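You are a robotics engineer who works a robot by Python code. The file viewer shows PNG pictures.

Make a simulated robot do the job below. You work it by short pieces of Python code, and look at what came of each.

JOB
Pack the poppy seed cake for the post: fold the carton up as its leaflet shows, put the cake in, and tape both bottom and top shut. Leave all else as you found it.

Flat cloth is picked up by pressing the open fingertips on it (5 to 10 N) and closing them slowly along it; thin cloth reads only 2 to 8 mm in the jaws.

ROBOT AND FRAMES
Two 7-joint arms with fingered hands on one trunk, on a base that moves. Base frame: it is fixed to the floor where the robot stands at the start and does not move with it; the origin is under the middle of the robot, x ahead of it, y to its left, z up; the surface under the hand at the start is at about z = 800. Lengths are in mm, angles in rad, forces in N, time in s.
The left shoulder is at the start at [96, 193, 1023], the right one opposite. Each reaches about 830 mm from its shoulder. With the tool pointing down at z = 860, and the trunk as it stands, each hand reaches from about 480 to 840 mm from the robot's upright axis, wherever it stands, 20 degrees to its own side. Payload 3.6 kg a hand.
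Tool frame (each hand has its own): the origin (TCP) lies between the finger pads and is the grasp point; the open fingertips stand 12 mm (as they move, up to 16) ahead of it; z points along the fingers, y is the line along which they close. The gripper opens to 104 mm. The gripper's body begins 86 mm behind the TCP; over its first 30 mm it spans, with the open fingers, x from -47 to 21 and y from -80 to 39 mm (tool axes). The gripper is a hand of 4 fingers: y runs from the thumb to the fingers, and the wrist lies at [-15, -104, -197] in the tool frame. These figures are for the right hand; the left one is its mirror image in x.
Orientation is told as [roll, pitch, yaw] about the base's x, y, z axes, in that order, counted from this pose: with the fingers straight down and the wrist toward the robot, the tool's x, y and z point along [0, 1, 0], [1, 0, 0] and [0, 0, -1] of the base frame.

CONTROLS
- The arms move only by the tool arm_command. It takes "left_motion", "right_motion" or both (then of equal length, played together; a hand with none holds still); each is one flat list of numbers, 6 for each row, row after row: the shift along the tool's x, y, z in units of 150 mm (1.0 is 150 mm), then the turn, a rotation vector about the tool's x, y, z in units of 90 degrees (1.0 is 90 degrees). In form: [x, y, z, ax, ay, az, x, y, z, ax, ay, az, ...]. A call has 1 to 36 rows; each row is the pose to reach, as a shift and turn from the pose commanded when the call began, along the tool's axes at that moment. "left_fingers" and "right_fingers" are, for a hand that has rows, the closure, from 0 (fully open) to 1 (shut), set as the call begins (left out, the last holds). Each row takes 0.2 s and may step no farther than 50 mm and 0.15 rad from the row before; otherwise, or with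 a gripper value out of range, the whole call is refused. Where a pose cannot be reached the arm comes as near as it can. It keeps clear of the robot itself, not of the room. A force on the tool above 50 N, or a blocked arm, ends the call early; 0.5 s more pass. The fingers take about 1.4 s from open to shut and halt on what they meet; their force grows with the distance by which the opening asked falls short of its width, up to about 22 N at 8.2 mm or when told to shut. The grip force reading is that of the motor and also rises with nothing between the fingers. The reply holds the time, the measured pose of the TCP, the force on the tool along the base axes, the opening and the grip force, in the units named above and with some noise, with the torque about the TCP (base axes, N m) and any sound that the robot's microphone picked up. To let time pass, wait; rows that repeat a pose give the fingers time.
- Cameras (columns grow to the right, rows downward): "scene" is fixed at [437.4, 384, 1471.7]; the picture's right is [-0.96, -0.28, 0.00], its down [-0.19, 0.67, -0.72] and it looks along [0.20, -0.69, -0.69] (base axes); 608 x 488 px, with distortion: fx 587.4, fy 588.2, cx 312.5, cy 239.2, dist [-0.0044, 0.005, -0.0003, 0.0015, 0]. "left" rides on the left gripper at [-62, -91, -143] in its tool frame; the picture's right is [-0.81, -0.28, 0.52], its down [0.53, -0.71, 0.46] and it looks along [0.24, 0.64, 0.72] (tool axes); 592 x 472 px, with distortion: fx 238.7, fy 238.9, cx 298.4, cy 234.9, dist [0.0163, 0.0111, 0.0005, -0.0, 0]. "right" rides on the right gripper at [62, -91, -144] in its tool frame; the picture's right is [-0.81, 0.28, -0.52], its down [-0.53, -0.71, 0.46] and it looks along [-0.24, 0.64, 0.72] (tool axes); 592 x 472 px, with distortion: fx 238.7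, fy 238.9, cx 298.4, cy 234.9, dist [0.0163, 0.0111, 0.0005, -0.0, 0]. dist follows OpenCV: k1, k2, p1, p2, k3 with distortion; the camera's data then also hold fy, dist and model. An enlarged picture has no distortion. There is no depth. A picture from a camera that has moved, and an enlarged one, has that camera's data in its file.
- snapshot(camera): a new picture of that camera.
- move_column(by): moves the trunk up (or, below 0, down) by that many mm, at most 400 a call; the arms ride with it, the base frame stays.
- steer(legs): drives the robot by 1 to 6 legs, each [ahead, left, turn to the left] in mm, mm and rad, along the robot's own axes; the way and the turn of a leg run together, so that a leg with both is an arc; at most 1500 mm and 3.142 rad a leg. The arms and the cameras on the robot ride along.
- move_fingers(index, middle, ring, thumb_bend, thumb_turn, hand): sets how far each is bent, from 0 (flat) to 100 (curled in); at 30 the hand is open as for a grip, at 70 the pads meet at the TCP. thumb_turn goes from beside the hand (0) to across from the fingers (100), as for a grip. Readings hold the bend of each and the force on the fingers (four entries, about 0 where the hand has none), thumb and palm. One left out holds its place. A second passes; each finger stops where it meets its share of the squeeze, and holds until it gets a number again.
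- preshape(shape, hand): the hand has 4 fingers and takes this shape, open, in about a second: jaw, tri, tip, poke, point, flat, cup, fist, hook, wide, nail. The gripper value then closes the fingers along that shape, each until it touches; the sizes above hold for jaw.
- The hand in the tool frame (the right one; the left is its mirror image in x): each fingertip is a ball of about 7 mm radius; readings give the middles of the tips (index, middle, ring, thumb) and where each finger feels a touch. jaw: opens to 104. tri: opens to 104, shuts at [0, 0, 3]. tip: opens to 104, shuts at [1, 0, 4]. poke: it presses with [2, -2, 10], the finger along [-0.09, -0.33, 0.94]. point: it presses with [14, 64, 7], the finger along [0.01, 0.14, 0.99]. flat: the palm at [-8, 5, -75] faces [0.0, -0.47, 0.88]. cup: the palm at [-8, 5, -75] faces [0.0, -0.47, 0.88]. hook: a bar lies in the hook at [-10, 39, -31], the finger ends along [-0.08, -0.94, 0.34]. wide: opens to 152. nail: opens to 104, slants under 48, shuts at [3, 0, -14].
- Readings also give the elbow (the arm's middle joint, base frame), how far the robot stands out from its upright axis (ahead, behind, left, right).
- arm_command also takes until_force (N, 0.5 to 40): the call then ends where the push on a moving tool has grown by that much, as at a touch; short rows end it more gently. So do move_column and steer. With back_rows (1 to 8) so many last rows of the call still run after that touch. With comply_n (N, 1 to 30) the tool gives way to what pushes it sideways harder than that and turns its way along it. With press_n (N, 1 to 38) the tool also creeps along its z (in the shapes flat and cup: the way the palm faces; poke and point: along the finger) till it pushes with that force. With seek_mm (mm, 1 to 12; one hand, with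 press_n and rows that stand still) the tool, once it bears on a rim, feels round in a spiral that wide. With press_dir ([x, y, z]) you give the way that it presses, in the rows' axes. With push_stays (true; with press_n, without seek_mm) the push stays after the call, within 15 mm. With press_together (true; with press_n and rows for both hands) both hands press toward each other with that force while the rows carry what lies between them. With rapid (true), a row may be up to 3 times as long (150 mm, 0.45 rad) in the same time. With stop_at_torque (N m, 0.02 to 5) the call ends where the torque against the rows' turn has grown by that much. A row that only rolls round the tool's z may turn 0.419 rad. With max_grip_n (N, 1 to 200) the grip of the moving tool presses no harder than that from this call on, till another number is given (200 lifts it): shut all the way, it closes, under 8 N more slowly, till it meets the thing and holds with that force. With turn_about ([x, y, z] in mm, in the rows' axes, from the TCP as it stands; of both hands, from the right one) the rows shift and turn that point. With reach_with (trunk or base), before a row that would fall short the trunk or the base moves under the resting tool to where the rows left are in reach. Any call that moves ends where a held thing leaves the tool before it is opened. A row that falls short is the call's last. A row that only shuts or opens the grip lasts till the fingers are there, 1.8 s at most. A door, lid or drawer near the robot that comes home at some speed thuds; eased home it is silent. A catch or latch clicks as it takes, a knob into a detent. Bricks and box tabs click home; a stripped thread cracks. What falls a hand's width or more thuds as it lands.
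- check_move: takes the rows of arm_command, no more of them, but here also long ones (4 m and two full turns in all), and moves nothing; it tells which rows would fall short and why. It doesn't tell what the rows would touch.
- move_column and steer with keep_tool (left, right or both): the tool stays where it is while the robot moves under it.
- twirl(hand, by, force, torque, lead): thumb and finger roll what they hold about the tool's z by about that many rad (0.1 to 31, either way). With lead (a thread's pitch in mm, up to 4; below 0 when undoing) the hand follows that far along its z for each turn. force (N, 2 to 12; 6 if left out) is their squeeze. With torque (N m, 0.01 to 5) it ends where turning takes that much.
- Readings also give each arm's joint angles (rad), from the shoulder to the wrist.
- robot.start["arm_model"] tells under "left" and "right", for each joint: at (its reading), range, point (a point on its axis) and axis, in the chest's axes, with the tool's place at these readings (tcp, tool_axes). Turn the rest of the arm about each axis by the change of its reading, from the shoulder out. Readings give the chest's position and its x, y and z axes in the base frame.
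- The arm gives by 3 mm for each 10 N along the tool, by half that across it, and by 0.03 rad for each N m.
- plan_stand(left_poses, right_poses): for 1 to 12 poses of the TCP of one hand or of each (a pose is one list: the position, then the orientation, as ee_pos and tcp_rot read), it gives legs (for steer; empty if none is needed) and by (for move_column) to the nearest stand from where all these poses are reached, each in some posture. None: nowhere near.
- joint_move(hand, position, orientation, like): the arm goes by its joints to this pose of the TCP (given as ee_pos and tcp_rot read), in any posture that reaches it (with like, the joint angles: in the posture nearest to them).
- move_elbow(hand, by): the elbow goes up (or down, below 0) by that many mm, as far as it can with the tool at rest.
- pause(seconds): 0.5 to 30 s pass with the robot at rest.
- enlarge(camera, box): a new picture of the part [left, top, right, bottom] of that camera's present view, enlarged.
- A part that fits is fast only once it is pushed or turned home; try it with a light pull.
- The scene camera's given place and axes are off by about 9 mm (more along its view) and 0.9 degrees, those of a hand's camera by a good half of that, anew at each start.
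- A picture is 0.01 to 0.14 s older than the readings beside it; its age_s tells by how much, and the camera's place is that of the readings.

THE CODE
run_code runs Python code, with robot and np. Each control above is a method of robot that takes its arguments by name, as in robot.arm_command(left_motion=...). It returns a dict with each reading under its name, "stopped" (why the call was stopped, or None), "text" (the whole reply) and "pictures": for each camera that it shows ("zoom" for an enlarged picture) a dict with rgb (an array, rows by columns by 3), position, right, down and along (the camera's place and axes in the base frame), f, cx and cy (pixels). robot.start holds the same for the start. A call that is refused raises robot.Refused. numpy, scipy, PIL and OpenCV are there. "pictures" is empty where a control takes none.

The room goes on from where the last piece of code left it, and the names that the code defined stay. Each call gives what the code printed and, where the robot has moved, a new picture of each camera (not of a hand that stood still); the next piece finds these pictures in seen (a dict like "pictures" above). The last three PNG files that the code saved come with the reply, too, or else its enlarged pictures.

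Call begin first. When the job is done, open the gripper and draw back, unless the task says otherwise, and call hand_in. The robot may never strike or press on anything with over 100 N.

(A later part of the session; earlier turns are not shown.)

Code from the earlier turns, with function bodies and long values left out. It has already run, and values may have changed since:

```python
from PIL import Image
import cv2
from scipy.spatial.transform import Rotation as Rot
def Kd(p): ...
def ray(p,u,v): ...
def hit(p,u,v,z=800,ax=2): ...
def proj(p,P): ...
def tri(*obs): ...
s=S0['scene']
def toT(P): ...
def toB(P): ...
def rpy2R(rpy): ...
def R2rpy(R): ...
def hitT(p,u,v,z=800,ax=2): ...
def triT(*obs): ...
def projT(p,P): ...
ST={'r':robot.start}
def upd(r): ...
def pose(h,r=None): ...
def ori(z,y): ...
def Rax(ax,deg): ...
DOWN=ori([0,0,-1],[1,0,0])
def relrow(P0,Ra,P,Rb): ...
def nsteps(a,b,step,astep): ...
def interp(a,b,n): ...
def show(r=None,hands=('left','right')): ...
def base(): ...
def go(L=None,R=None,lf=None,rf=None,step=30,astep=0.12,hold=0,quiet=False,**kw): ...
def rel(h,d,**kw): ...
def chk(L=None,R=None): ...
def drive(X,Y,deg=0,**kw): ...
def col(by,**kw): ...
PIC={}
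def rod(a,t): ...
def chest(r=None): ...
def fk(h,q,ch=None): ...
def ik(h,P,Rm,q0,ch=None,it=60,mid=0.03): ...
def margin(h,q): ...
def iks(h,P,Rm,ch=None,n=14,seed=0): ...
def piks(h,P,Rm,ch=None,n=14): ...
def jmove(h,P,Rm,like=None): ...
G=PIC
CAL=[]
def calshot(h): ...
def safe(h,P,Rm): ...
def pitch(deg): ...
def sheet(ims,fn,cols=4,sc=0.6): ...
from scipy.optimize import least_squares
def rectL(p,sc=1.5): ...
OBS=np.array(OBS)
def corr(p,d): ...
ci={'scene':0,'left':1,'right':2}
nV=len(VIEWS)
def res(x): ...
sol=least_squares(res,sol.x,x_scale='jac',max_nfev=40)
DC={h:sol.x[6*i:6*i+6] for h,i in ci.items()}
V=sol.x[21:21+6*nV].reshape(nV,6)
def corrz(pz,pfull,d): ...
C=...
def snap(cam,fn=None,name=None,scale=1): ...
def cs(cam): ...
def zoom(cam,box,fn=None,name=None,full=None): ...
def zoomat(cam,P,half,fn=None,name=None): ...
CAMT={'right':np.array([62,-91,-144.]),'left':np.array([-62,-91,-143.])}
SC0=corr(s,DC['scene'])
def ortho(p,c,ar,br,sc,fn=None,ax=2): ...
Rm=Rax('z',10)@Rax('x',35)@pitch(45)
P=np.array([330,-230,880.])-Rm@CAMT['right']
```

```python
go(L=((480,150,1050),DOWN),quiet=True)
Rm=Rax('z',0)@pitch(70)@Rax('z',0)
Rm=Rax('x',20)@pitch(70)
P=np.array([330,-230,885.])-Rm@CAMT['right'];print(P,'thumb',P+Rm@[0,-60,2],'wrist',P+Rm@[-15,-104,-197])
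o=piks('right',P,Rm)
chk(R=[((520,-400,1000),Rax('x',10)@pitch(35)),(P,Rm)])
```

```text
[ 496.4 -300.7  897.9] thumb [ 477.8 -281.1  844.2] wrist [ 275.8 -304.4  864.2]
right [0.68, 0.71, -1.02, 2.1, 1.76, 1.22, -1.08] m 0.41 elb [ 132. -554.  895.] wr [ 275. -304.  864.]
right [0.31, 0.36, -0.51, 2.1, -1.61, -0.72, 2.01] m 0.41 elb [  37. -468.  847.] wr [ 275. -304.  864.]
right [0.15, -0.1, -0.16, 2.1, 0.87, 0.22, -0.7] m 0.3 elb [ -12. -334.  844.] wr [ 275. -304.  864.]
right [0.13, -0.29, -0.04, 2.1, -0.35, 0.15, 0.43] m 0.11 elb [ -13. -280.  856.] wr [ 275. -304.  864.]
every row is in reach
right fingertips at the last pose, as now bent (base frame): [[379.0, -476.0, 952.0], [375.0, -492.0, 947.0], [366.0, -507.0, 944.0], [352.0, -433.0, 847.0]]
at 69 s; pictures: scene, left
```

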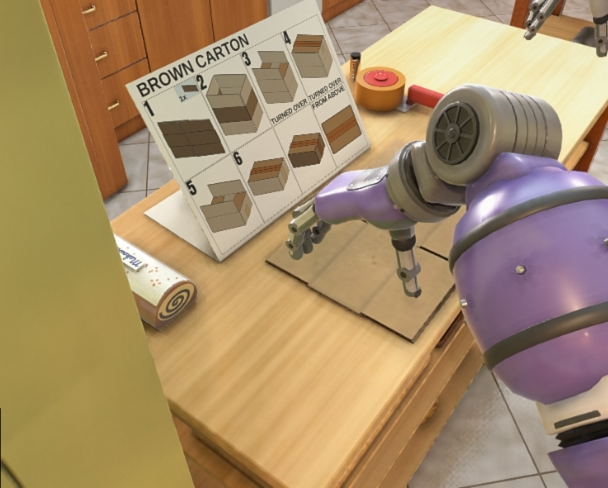

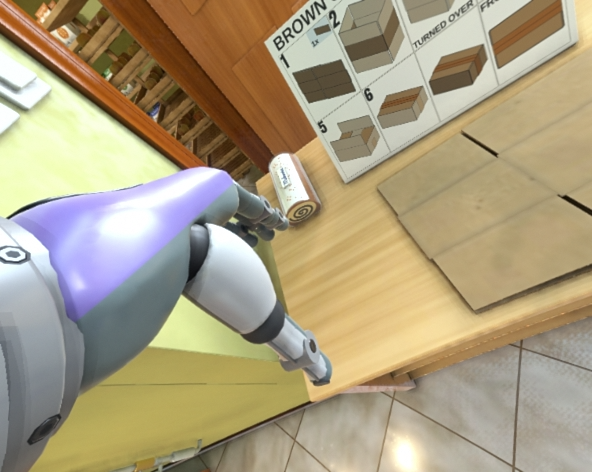

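```python
go(R=[((520,-400,1000),Rax('x',10)@pitch(35)),(P,Rm)]);print(ST['r']['right_joint angles'])
z1=zoomat('right',(453,-145,805),45,'a.png','e1')
z2=zoomat('right',(453,-230,805),55,'b.png','e2')
p=snap('right');ortho(p,453,(770,850),(-410,40),2.6,'c.png',ax=0);
```

```text
R P [ 499.2 -304.   898.5] z [ 94.  11. -32.] y [ 34. -32.  88.] F [-0.1 -0.8 -0.6] gap 103.8 g 0.0 ff [0.0, 0.0, 0.1, 0.0, 0.1, 0.0] elb [ 227. -575.  961.]
  off target right 4.4 mm 0.2 deg
[1.236, 0.808, -1.665, 2.105, -1.176, -1.635, 2.185]
at 72 s; pictures: scene, right, a.png, b.png, c.png
```

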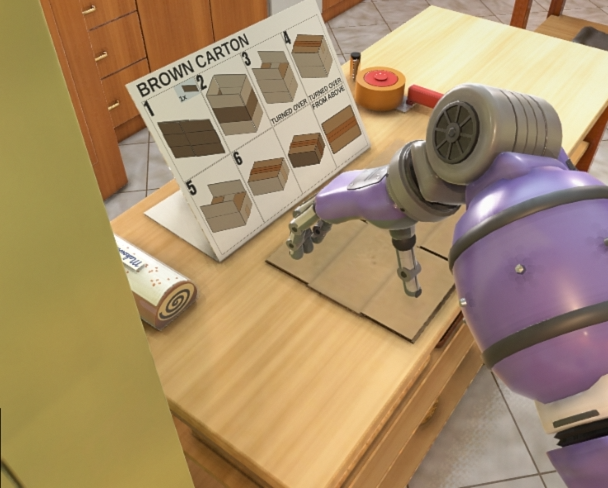

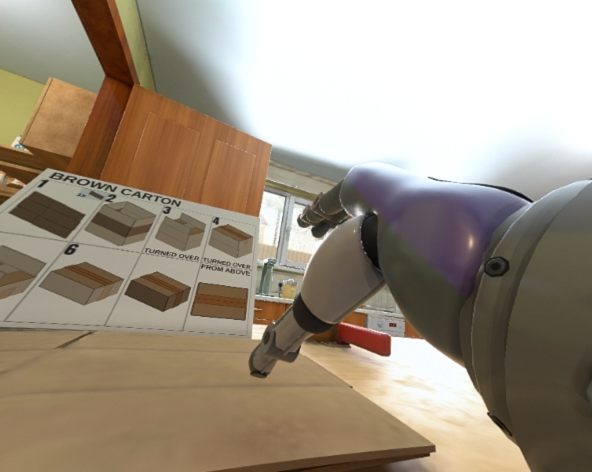

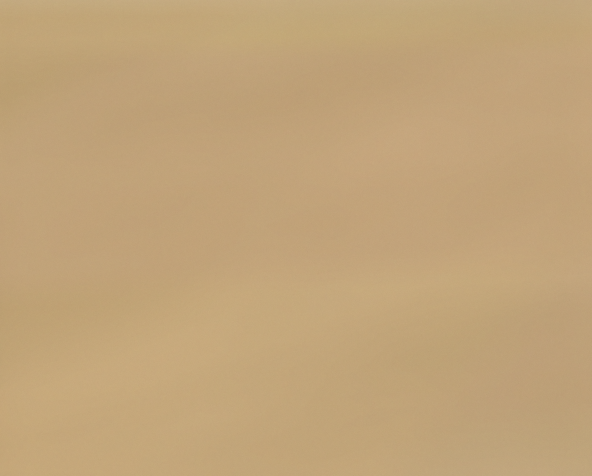

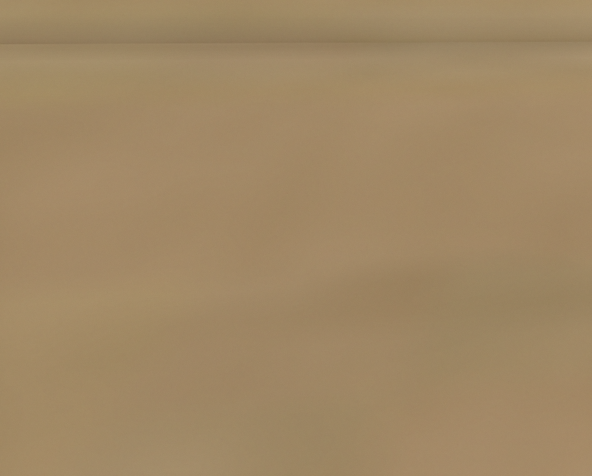

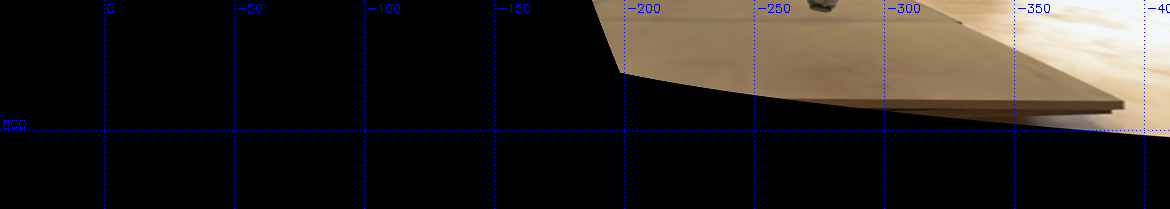

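```python
drive(-130,-176);show()
z1=zoomat('right',(453,-145,805),50,'a.png','e1')
z2=zoomat('right',(453,-240,805),70,'b.png','e2')
p=snap('right');ortho(p,453,(770,850),(-410,40),2.6,'c.png',ax=0);
```

```text
base T [-128.7 -183.9] heading rel 0.2 chest [ -73.3 -180.  1152.1] trunk [-375.0, 162.0] out [558.0, 267.0, 565.0, 463.0]
L P [ 350.7  148.1 1052. ] z [   0.   -1. -100.] y [100.  -0.   0.] F [ 0.  -0.4  1.2] gap 103.9 g 0.0 ff [0.0, 0.0, 0.1, 0.1, 0.1, 0.1] elb [  23.  316. 1140.]
R P [ 368.8 -307.9  899.7] z [ 94.  11. -32.] y [ 34. -32.  88.] F [ 0.2 -0.2 -0.5] gap 103.8 g 0.0 ff [0.1, 0.0, 0.0, 0.0, 0.1, 0.0] elb [  97. -579.  960.]
at 74 s; pictures: scene, right, left, a.png, b.png, c.png
```

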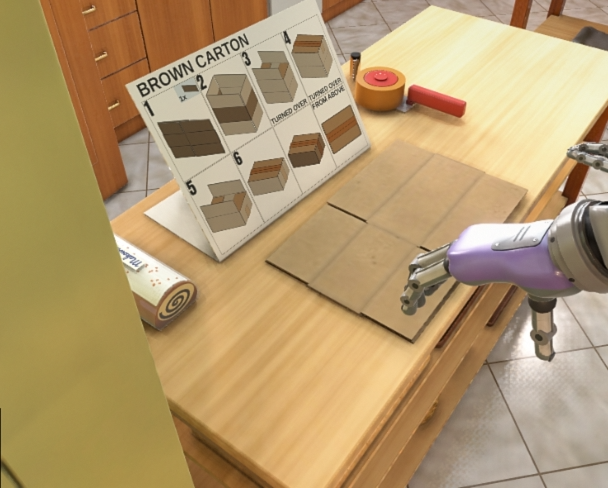

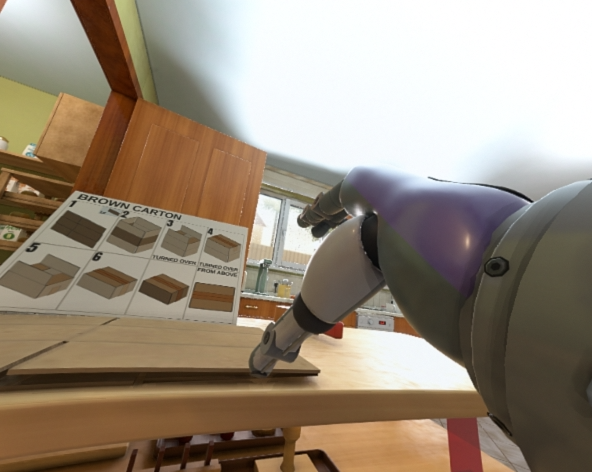

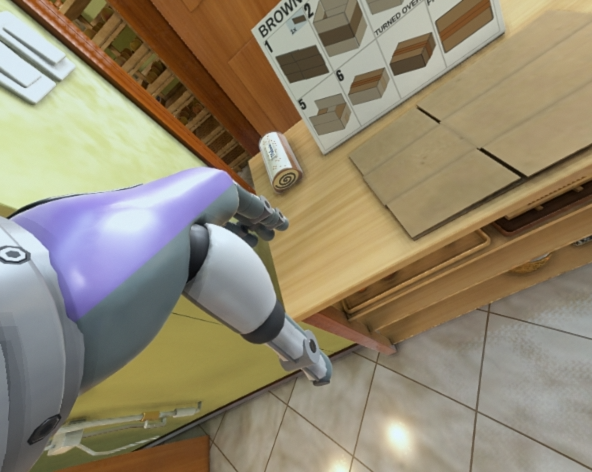

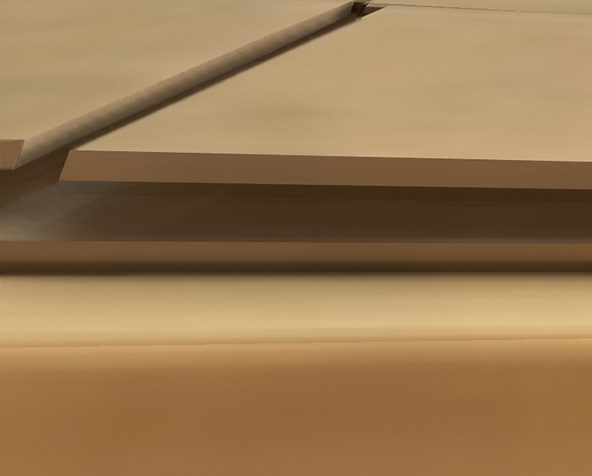

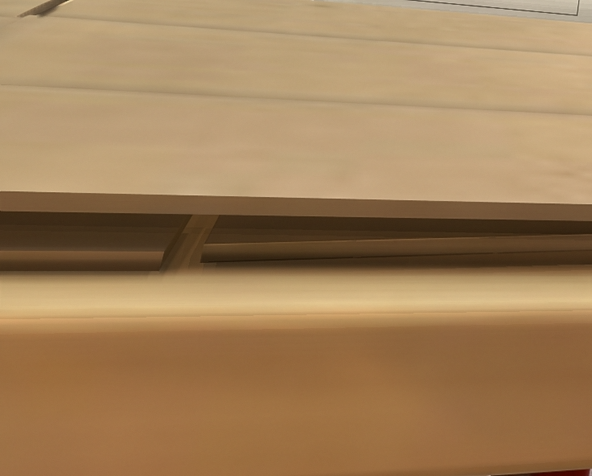

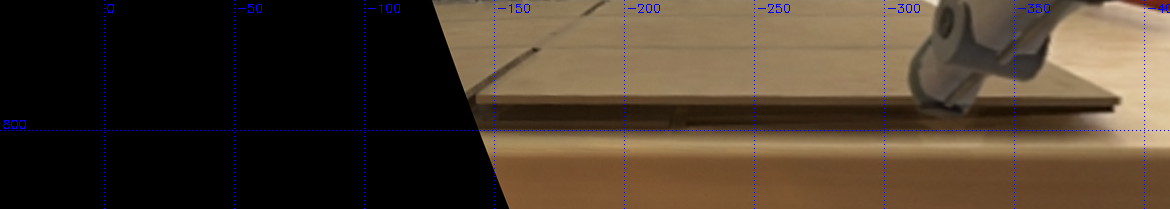

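```python
go(R=[((390,-400,1000),Rax('x',10)@pitch(35)),((380,-480,1050),DOWN)]);print(ST['r']['right_joint angles'])
drive(0,-176)
go(L=((560,40,1000),DOWN))
def shape(h,sh):
    r=upd(robot.preshape(shape=sh,hand=h));return r
def fing(h,**k):
    r=upd(robot.move_fingers(hand=h,**k));return r
def tips(h,r=None):
    r=r or ST['r'];P,R=pose(h,r);return P+np.array(r[h+'_fingertips'])@R.T
ims=[]
for sh in ('flat','cup','hook','fist','wide','poke','point','jaw'):
    r=shape('left',sh);print(sh,r['left_bend'],r['left_fingertips'])
    ims.append(zoomat('scene',(540,40,1050),110)['rgb'])
sheet(ims,'a.png',4,0.6)
for b in (0,15,30,45,60,70,80,90,100):
    r=fing('left',index=b,middle=b,ring=b,thumb_bend=0,thumb_turn=0);print(b,r['left_bend'],r['left_fingertips'])
```

```text
R P [ 381.1 -477.5 1049.5] z [  -0.    0. -100.] y [100.   0.  -0.] F [-0.6  0.4  0.1] gap 103.8 g 0.0 ff [0.0, 0.0, 0.0, 0.0, 0.1, 0.0] elb [  63. -663. 1153.]
[2.117, 1.279, -1.246, 2.023, 1.3, -1.401, 0.733]
base T [  -2.8 -173.3] heading rel -0.1 chest [  59.8 -173.3 1153.9] trunk [-377.0, 160.0] out [587.0, 265.0, 565.0, 553.0]
L P [ 559.8   39.  1002.1] z [   0.   -0. -100.] y [100.  -0.   0.] F [-0.2  0.3  0.1] gap 103.9 g 0.0 ff [0.0, 0.0, 0.0, 0.0, 0.0, 0.1] elb [ 275.  261. 1107.]
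flat [2.0, 2.0, 3.0, 34.0, 12.0] [[-10.9, 92.0, -20.0], [10.8, 103.3, -17.0], [32.2, 93.2, -21.2], [-49.1, 51.5, -44.9]]
cup [0.0, 0.0, 0.0, 33.0, 15.0] [[-18.9, 98.4, -27.0], [9.0, 108.8, -23.9], [37.3, 101.1, -27.6], [-51.2, 44.2, -37.1]]
hook [58.0, 50.0, 55.0, 75.0, 12.0] [[-8.0, 33.7, -16.1], [10.0, 38.2, -8.8], [28.3, 33.1, -15.7], [-49.4, 48.6, -42.8]]
fist [97.0, 99.0, 97.0, 87.0, 66.0] [[-4.8, -5.5, -54.1], [10.3, -7.5, -54.5], [24.2, -9.6, -58.0], [-20.4, 21.2, -20.0]]
wide [21.0, 19.0, 21.0, 1.0, 80.0] [[-5.9, 75.5, -10.9], [10.8, 78.6, -11.9], [28.6, 72.9, -10.8], [-4.3, -79.0, -11.4]]
poke [68.0, 92.0, 93.0, 100.0, 95.0] [[-1.7, 4.4, 5.1], [8.4, -3.0, -45.4], [24.3, -6.9, -52.0], [-10.6, -0.4, -39.2]]
point [25.0, 98.0, 98.0, 97.0, 57.0] [[-15.3, 67.5, -2.5], [9.8, -7.2, -54.8], [25.0, -10.0, -59.1], [-19.0, 33.3, -27.5]]
jaw [30.0, 33.0, 36.0, 33.0, 96.0] [[-5.2, 57.3, 2.2], [10.9, 54.9, 4.9], [29.1, 50.9, 2.1], [-2.5, -53.9, 3.0]]
0 [13.0, 8.0, 1.0, 6.0, 80.0] [[-10.1, 81.2, -11.2], [9.7, 95.9, -11.5], [33.0, 97.1, -23.2], [-35.1, -78.6, -12.3]]
15 [15.0, 15.0, 15.0, 3.0, 50.0] [[-8.4, 77.5, -7.4], [11.0, 85.3, -3.0], [30.2, 80.0, -10.0], [-70.5, -74.1, -29.5]]
30 [31.0, 30.0, 30.0, 4.0, 20.0] [[-6.4, 58.9, 2.8], [10.9, 59.4, 5.1], [27.2, 59.4, -0.5], [-98.1, -58.5, -62.3]]
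45 [44.0, 45.0, 45.0, 0.0, 4.0] [[-6.0, 42.0, 3.5], [11.3, 40.2, 4.0], [27.5, 40.0, 0.3], [-107.0, -46.8, -89.4]]
60 [60.0, 60.0, 60.0, 0.0, 4.0] [[-5.7, 21.1, 3.6], [11.0, 19.5, 4.2], [28.4, 20.9, 0.4], [-107.0, -46.8, -89.4]]
70 [70.0, 70.0, 70.0, 0.0, 4.0] [[-6.1, 6.7, 3.1], [11.4, 7.1, 4.0], [27.9, 8.8, -0.3], [-107.0, -46.8, -89.4]]
80 [77.0, 78.0, 78.0, 0.0, 4.0] [[-6.3, -6.8, -5.7], [10.1, -8.6, -12.1], [25.3, -10.2, -16.0], [-107.0, -46.8, -89.4]]
90 [83.0, 88.0, 88.0, 0.0, 4.0] [[-3.8, -15.6, -22.1], [9.0, -16.4, -33.8], [23.7, -18.0, -38.3], [-107.0, -46.8, -89.4]]
100 [90.0, 97.0, 97.0, 0.0, 4.0] [[-4.2, -17.2, -39.2], [8.6, -10.9, -51.8], [24.7, -16.7, -56.8], [-107.0, -46.8, -89.4]]
at 101 s; pictures: scene, right, left, a.png
```

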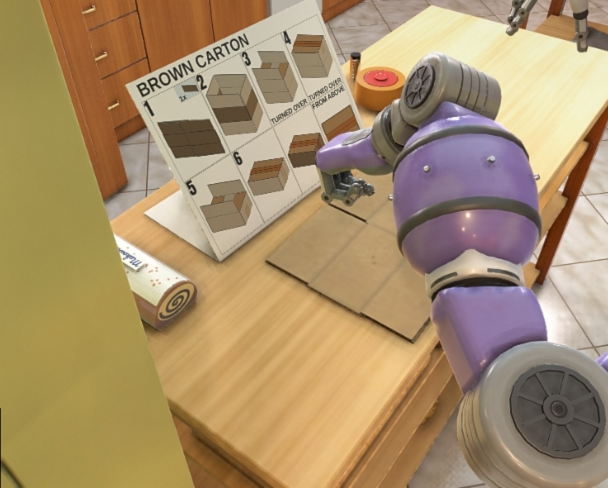

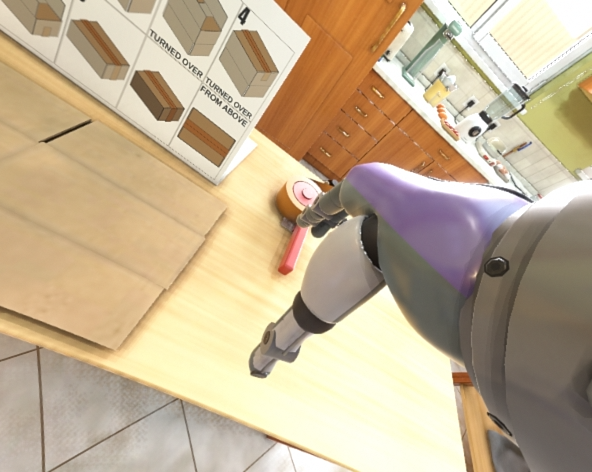

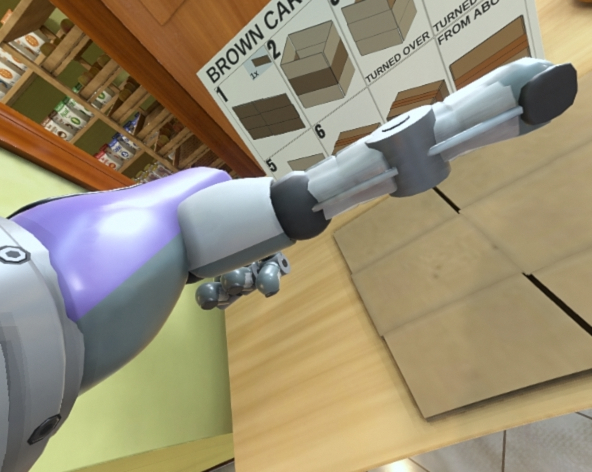

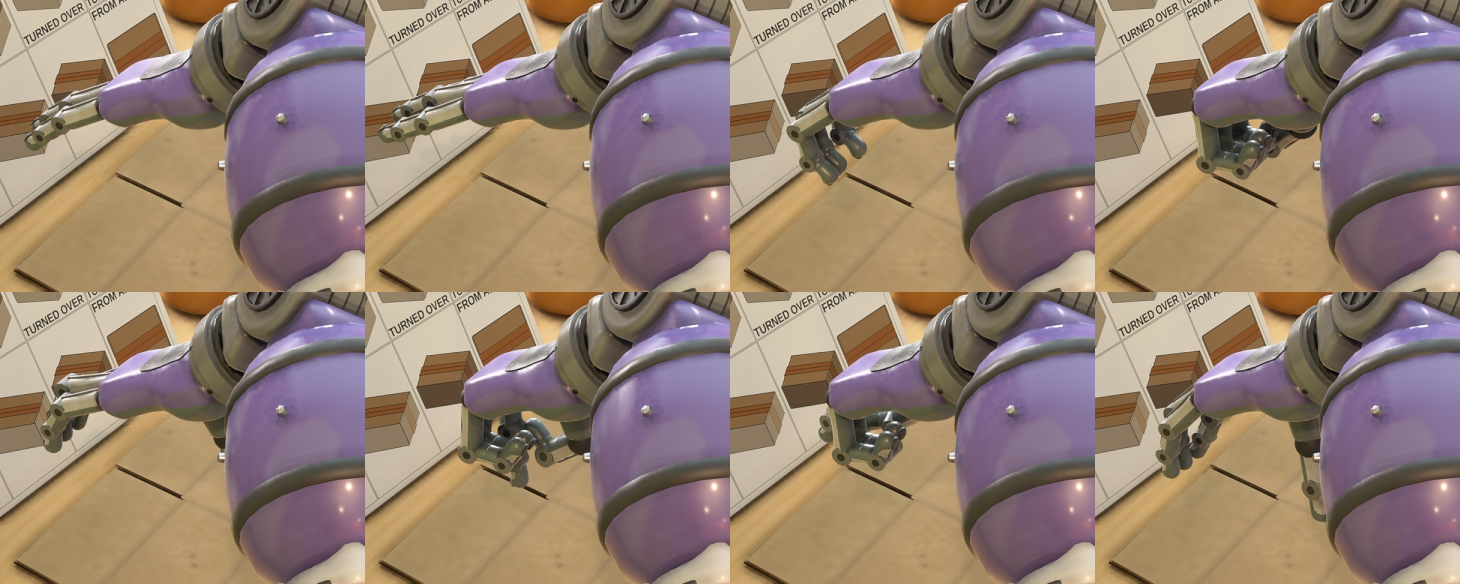

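```python
shape('left','flat');shape('right','flat');upd(robot.pause(seconds=2))
for h in ('left','right'):print(h,ST['r'][h+'_bend'],ST['r'][h+'_fingertips'])
for h in ('left','right'):
    fing(h,index=2,middle=8,ring=3)
upd(robot.pause(seconds=1))
for h in ('left','right'):print(h,ST['r'][h+'_bend'],ST['r'][h+'_fingertips'])
RL=Rax('z',-90)@DOWN;RR=Rax('z',90)@DOWN
def at(tip,Rm,off): return np.array(tip,float)-Rm@np.array(off,float)
offL=np.array([11,98,-18.]);offR=np.array([-11,98,-18.])
for c in (chest(),):
    piks('left',at((590,35,807),RL,offL),RL,c)
    piks('right',at((590,-405,807),RR,offR),RR,c)
    piks('right',at((590,-225,975),RR,offR),RR,c)
    piks('right',at((590,-130,950),RR,offR),RR,c)
base()
```

```text
left [0.0, 0.0, 0.0, 70.0, 0.0] [[-12.1, 95.6, -23.3], [10.9, 105.9, -19.4], [33.4, 98.4, -23.4], [-41.9, 56.1, -47.3]]
right [2.0, 0.0, 0.0, 32.0, 0.0] [[10.6, 93.0, -20.1], [-10.3, 105.8, -21.0], [-32.9, 97.7, -24.4], [41.2, 56.5, -47.4]]
left [0.0, 8.0, 3.0, 70.0, 0.0] [[-11.1, 96.3, -24.3], [11.1, 94.9, -9.3], [32.6, 95.6, -21.0], [-41.9, 56.1, -47.3]]
right [0.0, 8.0, 3.0, 32.0, 0.0] [[10.9, 95.2, -21.4], [-10.0, 94.4, -10.0], [-32.3, 95.4, -21.2], [42.0, 56.5, -47.6]]
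left [1.8, 0.72, -1.59, 0.7, -0.89, 1.34, 1.37] m 0.66 elb [ 319.  203. 1071.] wr [594. 237. 986.]
left [1.52, 0.61, -0.68, 0.7, 1.52, -1.6, -1.69] m 0.41 elb [ 311.  184. 1018.] wr [594. 237. 986.]
right [1.8, 0.68, -1.59, 0.55, -0.87, 1.42, 1.28] m 0.51 elb [ 325. -540. 1069.] wr [ 594. -607.  986.]
right [1.57, 0.59, -0.64, 0.55, 1.47, -1.64, -1.79] m 0.37 elb [ 320. -524. 1029.] wr [ 594. -607.  986.]
right [2.14, 0.71, -1.61, 1.24, -0.96, 1.26, 2.01] m 0.75 elb [ 330. -547. 1154.] wr [ 594. -427. 1154.]
right [1.83, 0.65, -1.04, 1.24, 1.8, -1.51, -1.02] m 0.5 elb [ 333. -535. 1088.] wr [ 594. -427. 1154.]
right [2.14, 0.53, -1.71, 1.26, -0.95, 1.08, 2.13] m 0.82 elb [ 359. -499. 1154.] wr [ 594. -332. 1129.]
right [1.78, 0.47, -1.05, 1.26, 1.68, -1.41, -0.88] m 0.6 elb [ 355. -485. 1069.] wr [ 594. -332. 1129.]
base T [  -2.3 -173.3] heading rel -0.1 chest [  58.2 -173.  1153.7] trunk [-377.0, 160.0] out [665.0, 265.0, 508.0, 553.0]
at 108 s; pictures: scene, right, left
```

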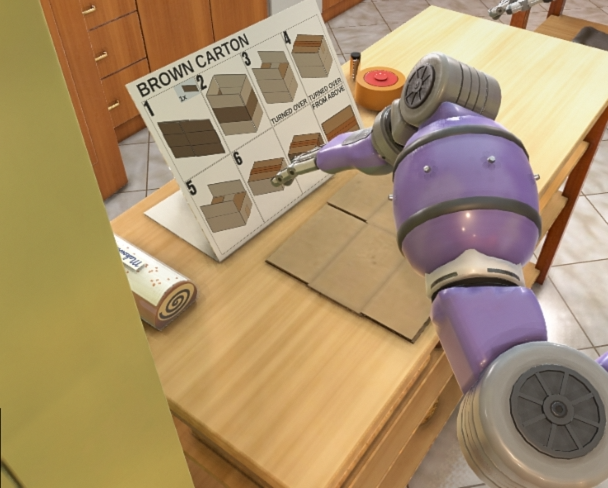

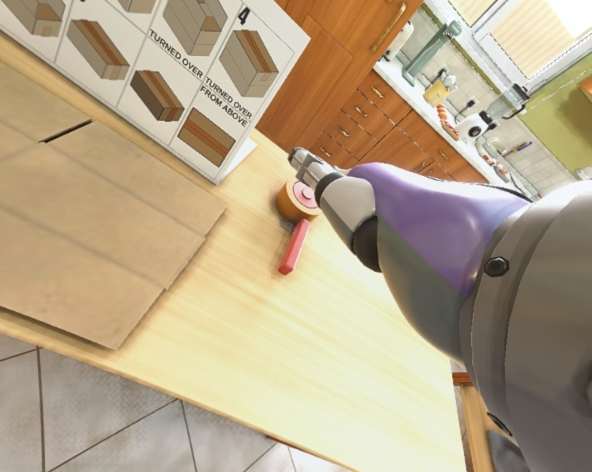

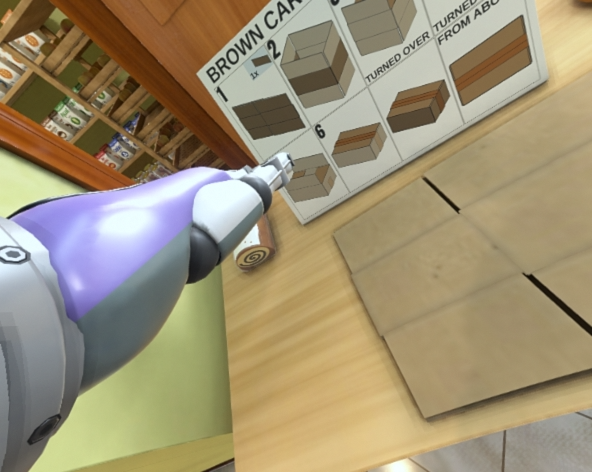

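```python
for h in ('left','right'): fing(h,index=30,middle=31,ring=31)
drive(50,-176)
RL=Rax('z',-90)@pitch(18);RR=Rax('z',90)@pitch(18)
def off(h,i=1): return np.array(ST['r'][h+'_fingertips'][i])
print(off('left'),off('right'))
PL=at((590,50,835),RL,off('left'));PR=at((590,-420,835),RR,off('right'))
wl=[((540,130,980),Rax('z',-45)@pitch(10)),(PL+[0,0,60],RL),(PL,RL)];wr=[((540,-490,980),Rax('z',45)@pitch(10)),(PR+[0,0,60],RR),(PR,RR)]
chk(L=wl,R=wr)
go(L=wl,R=wr);print(tips('left'));print(tips('right'));print(ST['r']['left_joint angles'],ST['r']['right_joint angles'])
```

```text
base T [  51.8 -176.9] heading rel -0.0 chest [ 109.8 -175.1 1153.6] trunk [-377.0, 159.0] out [634.0, 266.0, 508.0, 553.0]
[11.1 58.4  4. ] [-11.8  58.5   4.2]
every row is in reach
left fingertips at the last pose, as now bent (base frame): [[557.0, -150.0, 836.0], [573.0, -156.0, 835.0], [589.0, -161.0, 839.0], [530.0, -122.0, 883.0]]
right fingertips at the last pose, as now bent (base frame): [[393.0, -593.0, 836.0], [409.0, -599.0, 835.0], [423.0, -606.0, 839.0], [354.0, -597.0, 883.0]]
L P [580.5 106.9 820. ] z [ -0. -31. -95.] y [  0. -95.  31.] F [ 0.5 -0.  -0.1] gap 46.1 g 0.0 ff [0.0, 0.0, 0.0, 0.0, 0.0, 0.0] elb [ 311.  240. 1027.]
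R P [ 578.8 -477.3  822. ] z [  0.  31. -95.] y [ 0. 95. 31.] F [ 0.9  0.8 -0.4] gap 46.2 g 0.0 ff [0.0, 0.1, 0.0, 0.1, 0.1, 0.0] elb [ 317. -599. 1058.]
[[574.4  50.8 835.9]
 [591.7  50.2 834.3]
 [608.7  52.3 838.6]
 [538.8  68.2 882.4]]
[[ 573.5 -420.2  837.2]
 [ 590.9 -420.4  836.1]
 [ 606.4 -421.9  840. ]
 [ 537.4 -437.2  884.4]]
[1.449, 0.874, -0.958, 0.97, 2.159, -1.485, -1.688] [1.621, 0.927, -1.314, 0.913, 2.398, -1.44, -1.806]
at 115 s; pictures: scene, right, left
```

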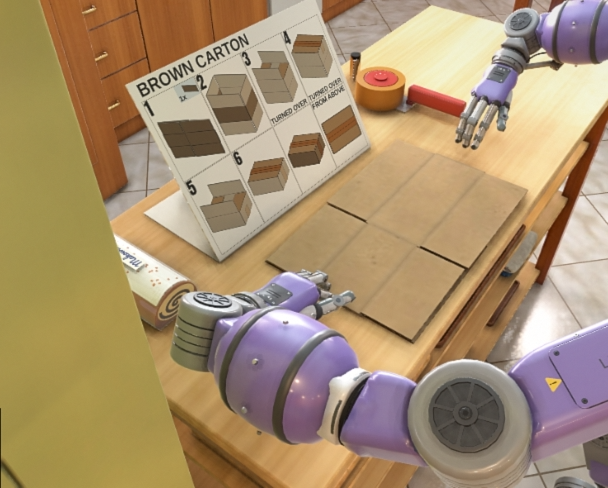

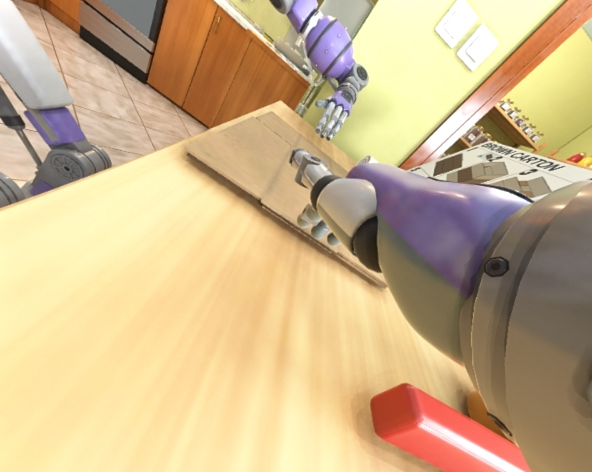

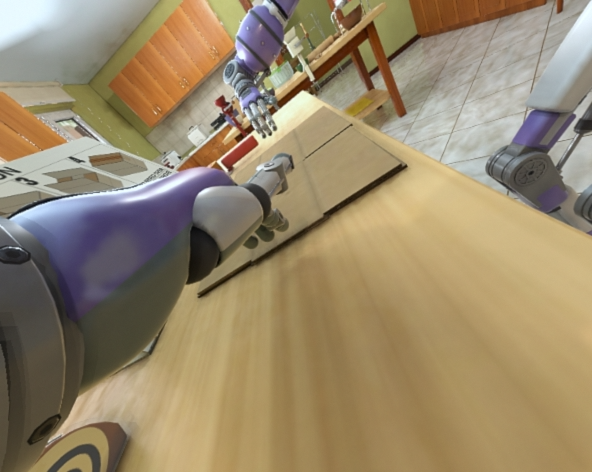

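```python
for h in ('left','right'):
    r=rel(h,(0,0,-35),step=3,until_force=2);print(tips(h)[:3])
print(r['text'][:400])
```

```text
L P [580.6 106.7 792.9] z [ -0. -31. -95.] y [ -0. -95.  31.] F [0.5 0.7 2.7] gap 46.2 g 1.0 ff [0.0, 2.5, 0.0, 0.0, 0.0, 0.0] elb [ 318.  231. 1020.]
STOPPED: stopped in row 12 (left hand): the force on the tool changed by as much as was asked; the commanded pose now lies on the row's line, as far along as the tool got
  off target left 7.9 mm 0.4 deg
[[574.3  49.6 808.2]
 [591.5  49.6 806.3]
 [608.4  51.9 811.7]]
R P [ 579.2 -476.6  792.8] z [  0.  31. -95.] y [ 1. 95. 31.] F [ 0.3 -0.3  3.2] gap 46.2 g 1.4 ff [0.0, 3.0, 0.1, 0.1, 0.0, 0.1] elb [ 325. -589. 1041.]
STOPPED: stopped in row 12 (right hand): the force on the tool changed by as much as was asked; the commanded pose now lies on the row's line, as far along as the tool got
  off target right 7.0 mm 0.3 deg
[[ 574.  -419.5  808.1]
 [ 590.4 -420.6  806.2]
 [ 606.9 -421.3  811. ]]
time: 121.3
left_ee_pos: [581.6, -100.3, 792.7]
left_tcp_rot: [-0.003, -0.314, -1.927]
left_force: [-0.7, 0.4, 0.8]
left_moment: [-0.07, 0.0, 0.0]
left_finger_gap: 46.2
left_gripper_force: 0.1
left_shape: fingers
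left_bend: [30.0, 33.0, 31.0, 34.0, 20.0]
left_finger forces: [0.0, 0.8, 0.0, 0.0, 0.1, 0.0]
left_fingertips: [[-6.0, 59.1, 3.3], [11.3, 56.3, 3.4], [28.1, 57.8, -0.8], [-41.9, 56.1, -47.
at 121 s; pictures: scene, right, left
```

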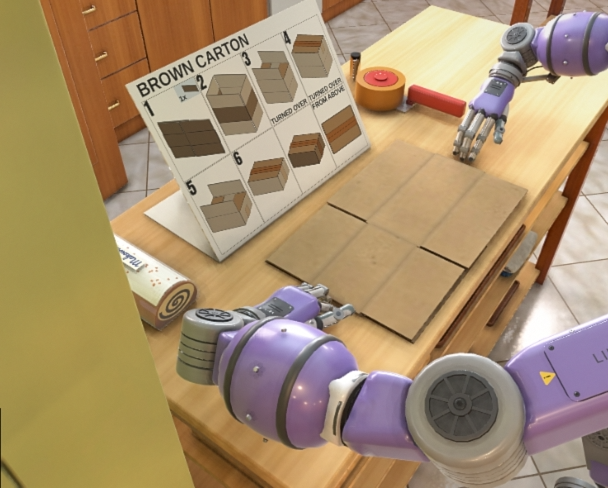

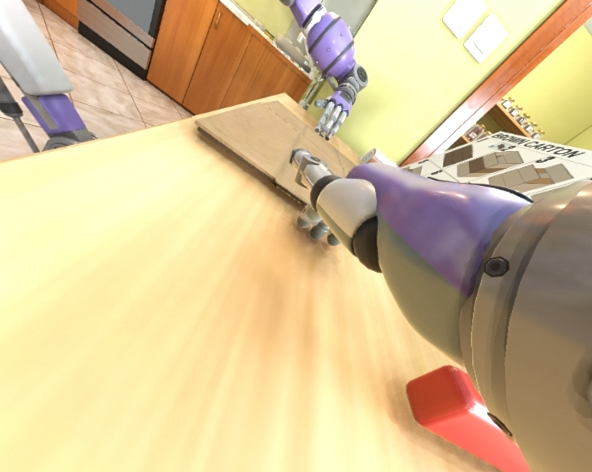

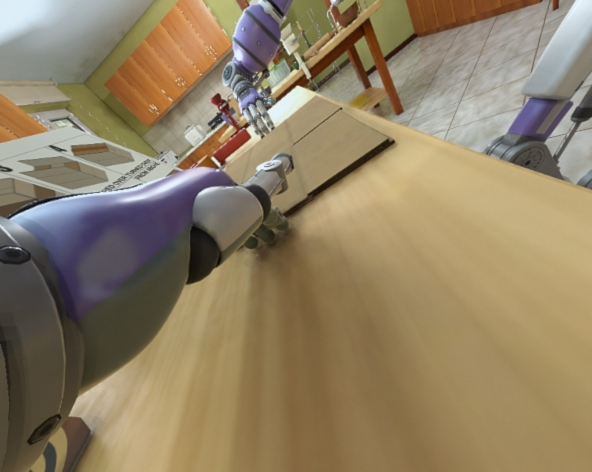

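```python
go(L=(pose('left')[0]+[0,-14,0.7],RL),R=(pose('right')[0]+[0,12,1.8],RR),step=3,hold=2)
print(tips('left')[:3]);print(tips('right')[:3])
r=rel('right',(0,14,0),step=1,until_force=6);show(hands=('left',))
print(tips('left')[:3]);print(tips('right')[:3])
zoomat('right',(590,-395,810),60,'a.png');zoomat('left',(590,27,805),60,'b.png');
```

```text
L P [582.   92.7 794. ] z [ -0. -31. -95.] y [ -0. -95.  31.] F [ 0.5 -0.7  0. ] gap 46.2 g 0.0 ff [0.0, 0.0, 0.1, 0.0, 0.0, 0.0] elb [ 318.  233. 1020.]
R P [ 578.6 -465.2  794.3] z [ -0.  30. -95.] y [-0. 95. 30.] F [0.1 0.  0.3] gap 46.2 g 0.0 ff [0.0, 0.0, 0.1, 0.0, 0.0, 0.1] elb [ 322. -590. 1042.]
[[575.8  35.4 809.1]
 [592.1  36.2 808.2]
 [610.   37.8 812.5]]
[[ 572.8 -408.1  809.2]
 [ 589.6 -408.5  809.7]
 [ 605.8 -409.5  812.1]]
R P [ 578.7 -452.   794.9] z [ -0.  31. -95.] y [-0. 95. 31.] F [-0.2 -0.8  1. ] gap 47.3 g 1.1 ff [0.1, 1.6, 0.1, 0.1, 0.0, 0.1] elb [ 319. -590. 1043.]
L P [582.   92.8 794.4] z [ -0. -31. -95.] y [ -0. -95.  31.] F [-0.2  0.8  0.2] gap 47.5 g 0.5 ff [0.5, 0.7, 0.0, 0.1, 0.0, 0.0] elb [ 318.  233. 1020.]
[[576.   40.8 807.6]
 [592.1  36.3 808.7]
 [609.9  37.9 812.9]]
[[ 572.7 -397.8  809.6]
 [ 590.  -396.   807.6]
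 [ 605.2 -396.3  812.3]]
at 126 s; pictures: scene, right, left, a.png, b.png
```

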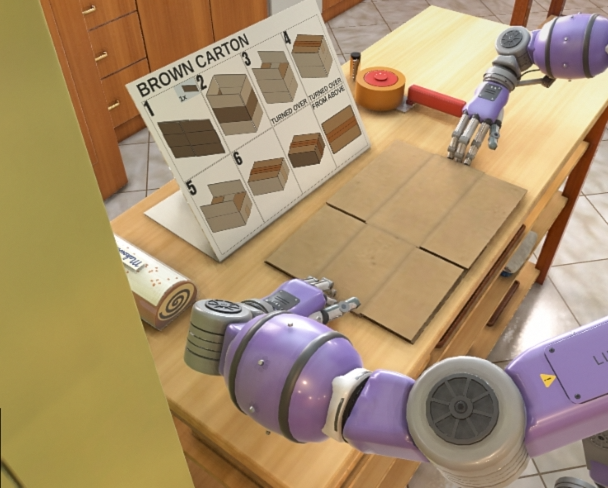

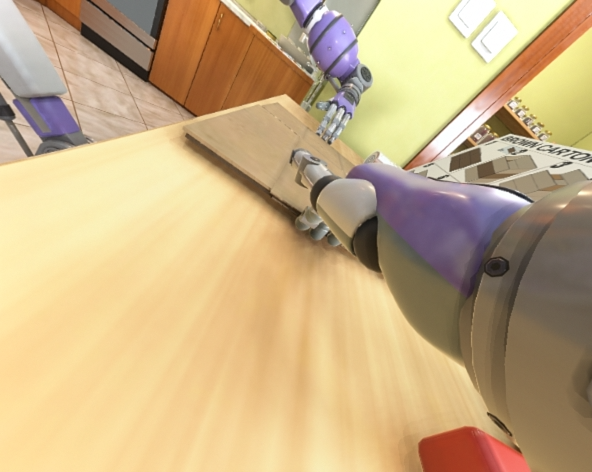

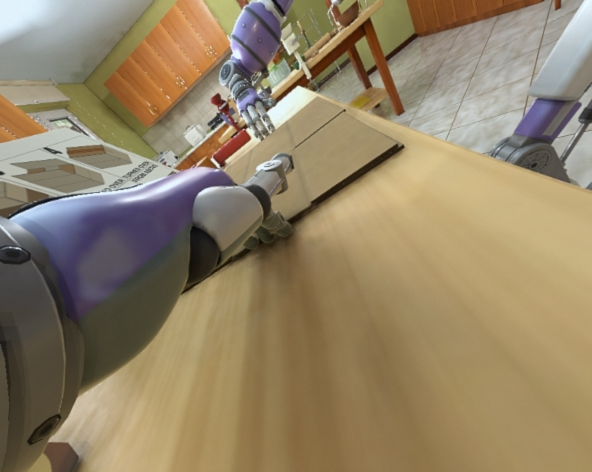

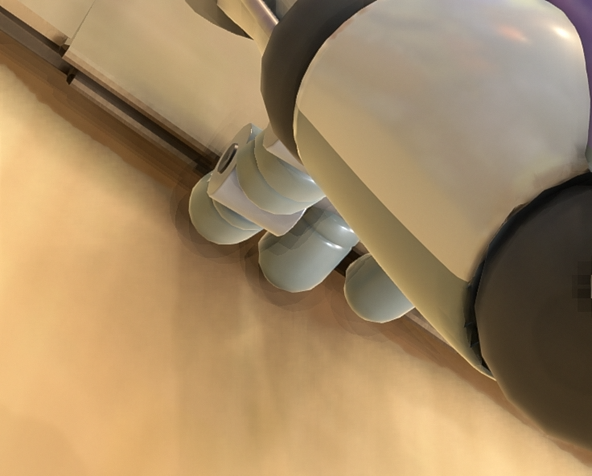

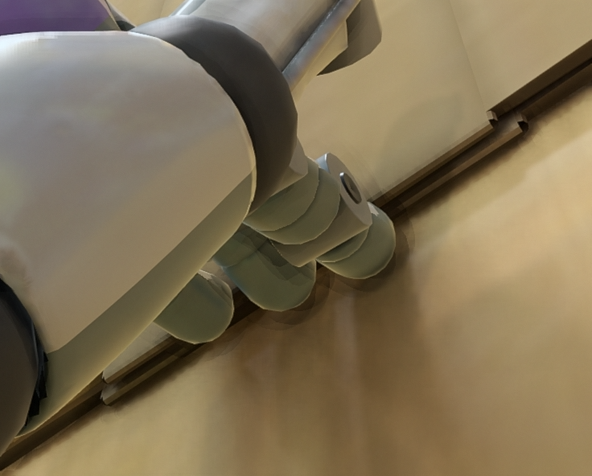

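```python
for d in ((0,4,1),(0,4,2),(0,4,3)):
    r=rel('right',d,step=1,hold=3,until_force=12);show(hands=('left',))
    print(tips('left')[:3,1:].ravel(),tips('right')[:3,1:].ravel(),r['left_bend'],r['right_bend'])
zoomat('scene',(590,-180,810),190,'a.png');
```

```text
R P [ 578.1 -448.7  795.6] z [  0.  31. -95.] y [-0. 95. 31.] F [-0.2 -3.8  0.7] gap 47.2 g 2.1 ff [0.1, 2.5, 2.0, 0.0, 0.1, 0.0] elb [ 321. -590. 1041.]
L P [581.2  94.5 793.2] z [ -0. -31. -95.] y [ -0. -95.  31.] F [-0.   5.   0.1] gap 47.0 g 2.4 ff [4.8, 0.1, 0.1, 0.1, 0.0, 0.0] elb [ 315.  229. 1019.]
[ 36.3 809.8  37.9 806.5  39.7 811.7] [-397.4  808.7 -395.8  808.4 -395.6  812.7] [30.0, 31.0, 31.0, 34.0, 20.0] [34.0, 34.0, 33.0, 33.0, 12.0]
R P [ 578.  -446.5  796.5] z [ -0.  31. -95.] y [ 0. 95. 31.] F [-0.5 -8.   0.3] gap 47.9 g 4.6 ff [0.1, 3.2, 5.4, 0.0, 0.0, 0.0] elb [ 317. -594. 1041.]
L P [579.7  95.4 794.8] z [  0. -31. -95.] y [  0. -95.  31.] F [0.  6.  2.3] gap 48.6 g 4.3 ff [2.8, 3.1, 2.0, 0.0, 0.0, 0.0] elb [ 314.  231. 1020.]
[ 43.6 805.7  44.  808.7  42.4 810.7] [-391.4  809.4 -389.5  811.7 -389.3  815. ] [34.0, 35.0, 34.0, 34.0, 20.0] [32.0, 30.0, 29.0, 33.0, 12.0]
R P [ 578.1 -443.6  800.6] z [  0.  31. -95.] y [ 0. 95. 31.] F [-0.4 -9.9  0.6] gap 50.4 g 5.5 ff [1.4, 6.5, 3.2, 0.1, 0.0, 0.0] elb [ 315. -594. 1042.]
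L P [580.3  98.2 794.3] z [  0. -31. -95.] y [  1. -95.  31.] F [ 0.  11.  -0.4] gap 48.3 g 7.1 ff [4.2, 6.1, 2.7, 0.0, 0.0, 0.0] elb [ 314.  237. 1020.]
[ 43.  809.2  41.2 808.6  40.  813.5] [-391.2  813.6 -393.6  809.8 -391.6  816.5] [31.0, 31.0, 29.0, 34.0, 20.0] [35.0, 35.0, 34.0, 33.0, 12.0]
at 133 s; pictures: scene, right, left, a.png
```

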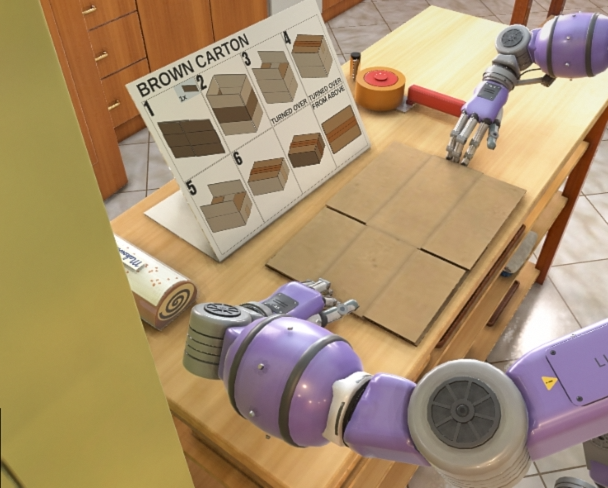

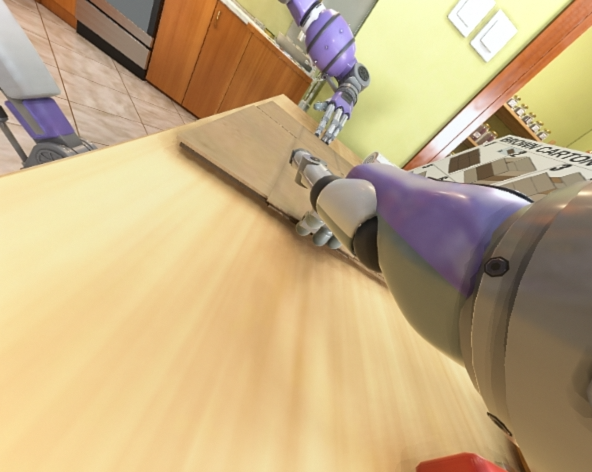

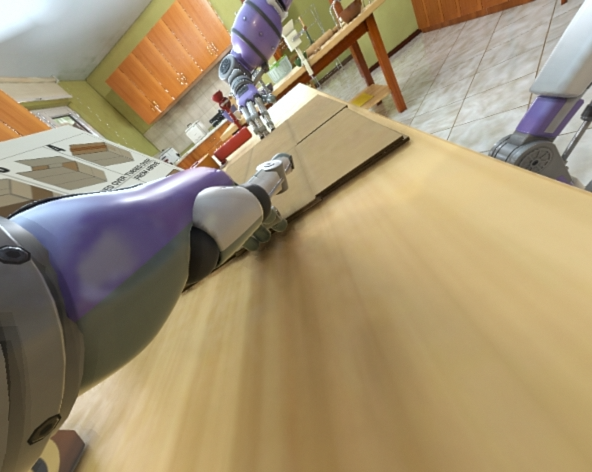

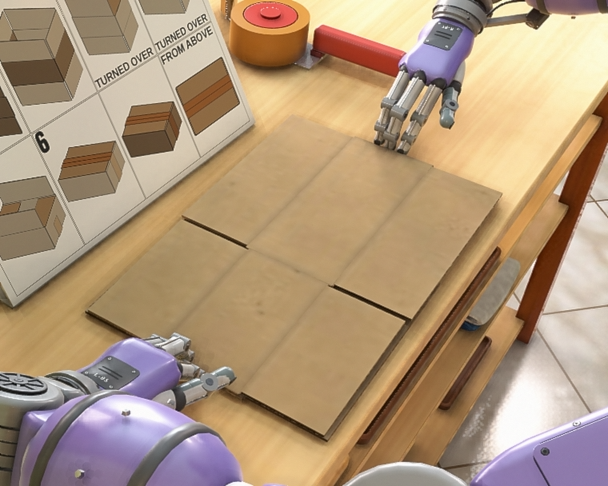

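```python
for d in ((0,3,8),(0,4,10)):
    r=rel('right',d,step=2,hold=3,until_force=14);show(hands=('left',))
    print(tips('left')[:3,1:].ravel(),tips('right')[:3,1:].ravel(),r['left_bend'],r['right_bend'])
zoomat('scene',(590,-180,810),190,'a.png');zoomat('right',(520,-395,820),90,'b.png');
```

```text
R P [ 578.1 -442.2  807.3] z [  0.  31. -95.] y [ 0. 95. 31.] F [-0.4 -9.9  0.3] gap 50.7 g 4.9 ff [2.8, 6.8, 0.4, 0.1, 0.1, 0.0] elb [ 316. -598. 1043.]
L P [579.   96.2 796. ] z [  0. -32. -95.] y [  1. -95.  32.] F [-2.4  8.4  5.1] gap 49.3 g 7.8 ff [4.3, 9.8, 0.0, 0.0, 0.0, 0.1] elb [ 315.  236. 1018.]
[ 43.8 809.8  43.2 809.5  41.5 814.1] [-389.5  820.  -389.3  821.1 -385.1  825.7] [33.0, 34.0, 31.0, 34.0, 20.0] [33.0, 33.0, 30.0, 33.0, 12.0]
R P [ 578.1 -433.2  818.5] z [ -0.  31. -95.] y [-0. 95. 31.] F [-0.6  0.3  0.1] gap 46.6 g 0.0 ff [0.1, 0.1, 0.1, 0.0, 0.1, 0.0] elb [ 313. -602. 1050.]
  off target right 5.1 mm 0.4 deg
L P [580.8  93.4 793.3] z [  0. -31. -95.] y [  0. -95.  31.] F [-0.4 -0.  -0.6] gap 45.7 g 0.1 ff [0.0, 0.0, 0.1, 0.1, 0.1, 0.1] elb [ 319.  234. 1018.]
[ 36.1 808.8  36.7 807.4  38.3 810.8] [-376.2  835.  -376.8  832.5 -377.7  836.5] [30.0, 31.0, 31.0, 34.0, 20.0] [30.0, 31.0, 31.0, 33.0, 12.0]
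at 137 s; pictures: scene, right, left, a.png, b.png
```

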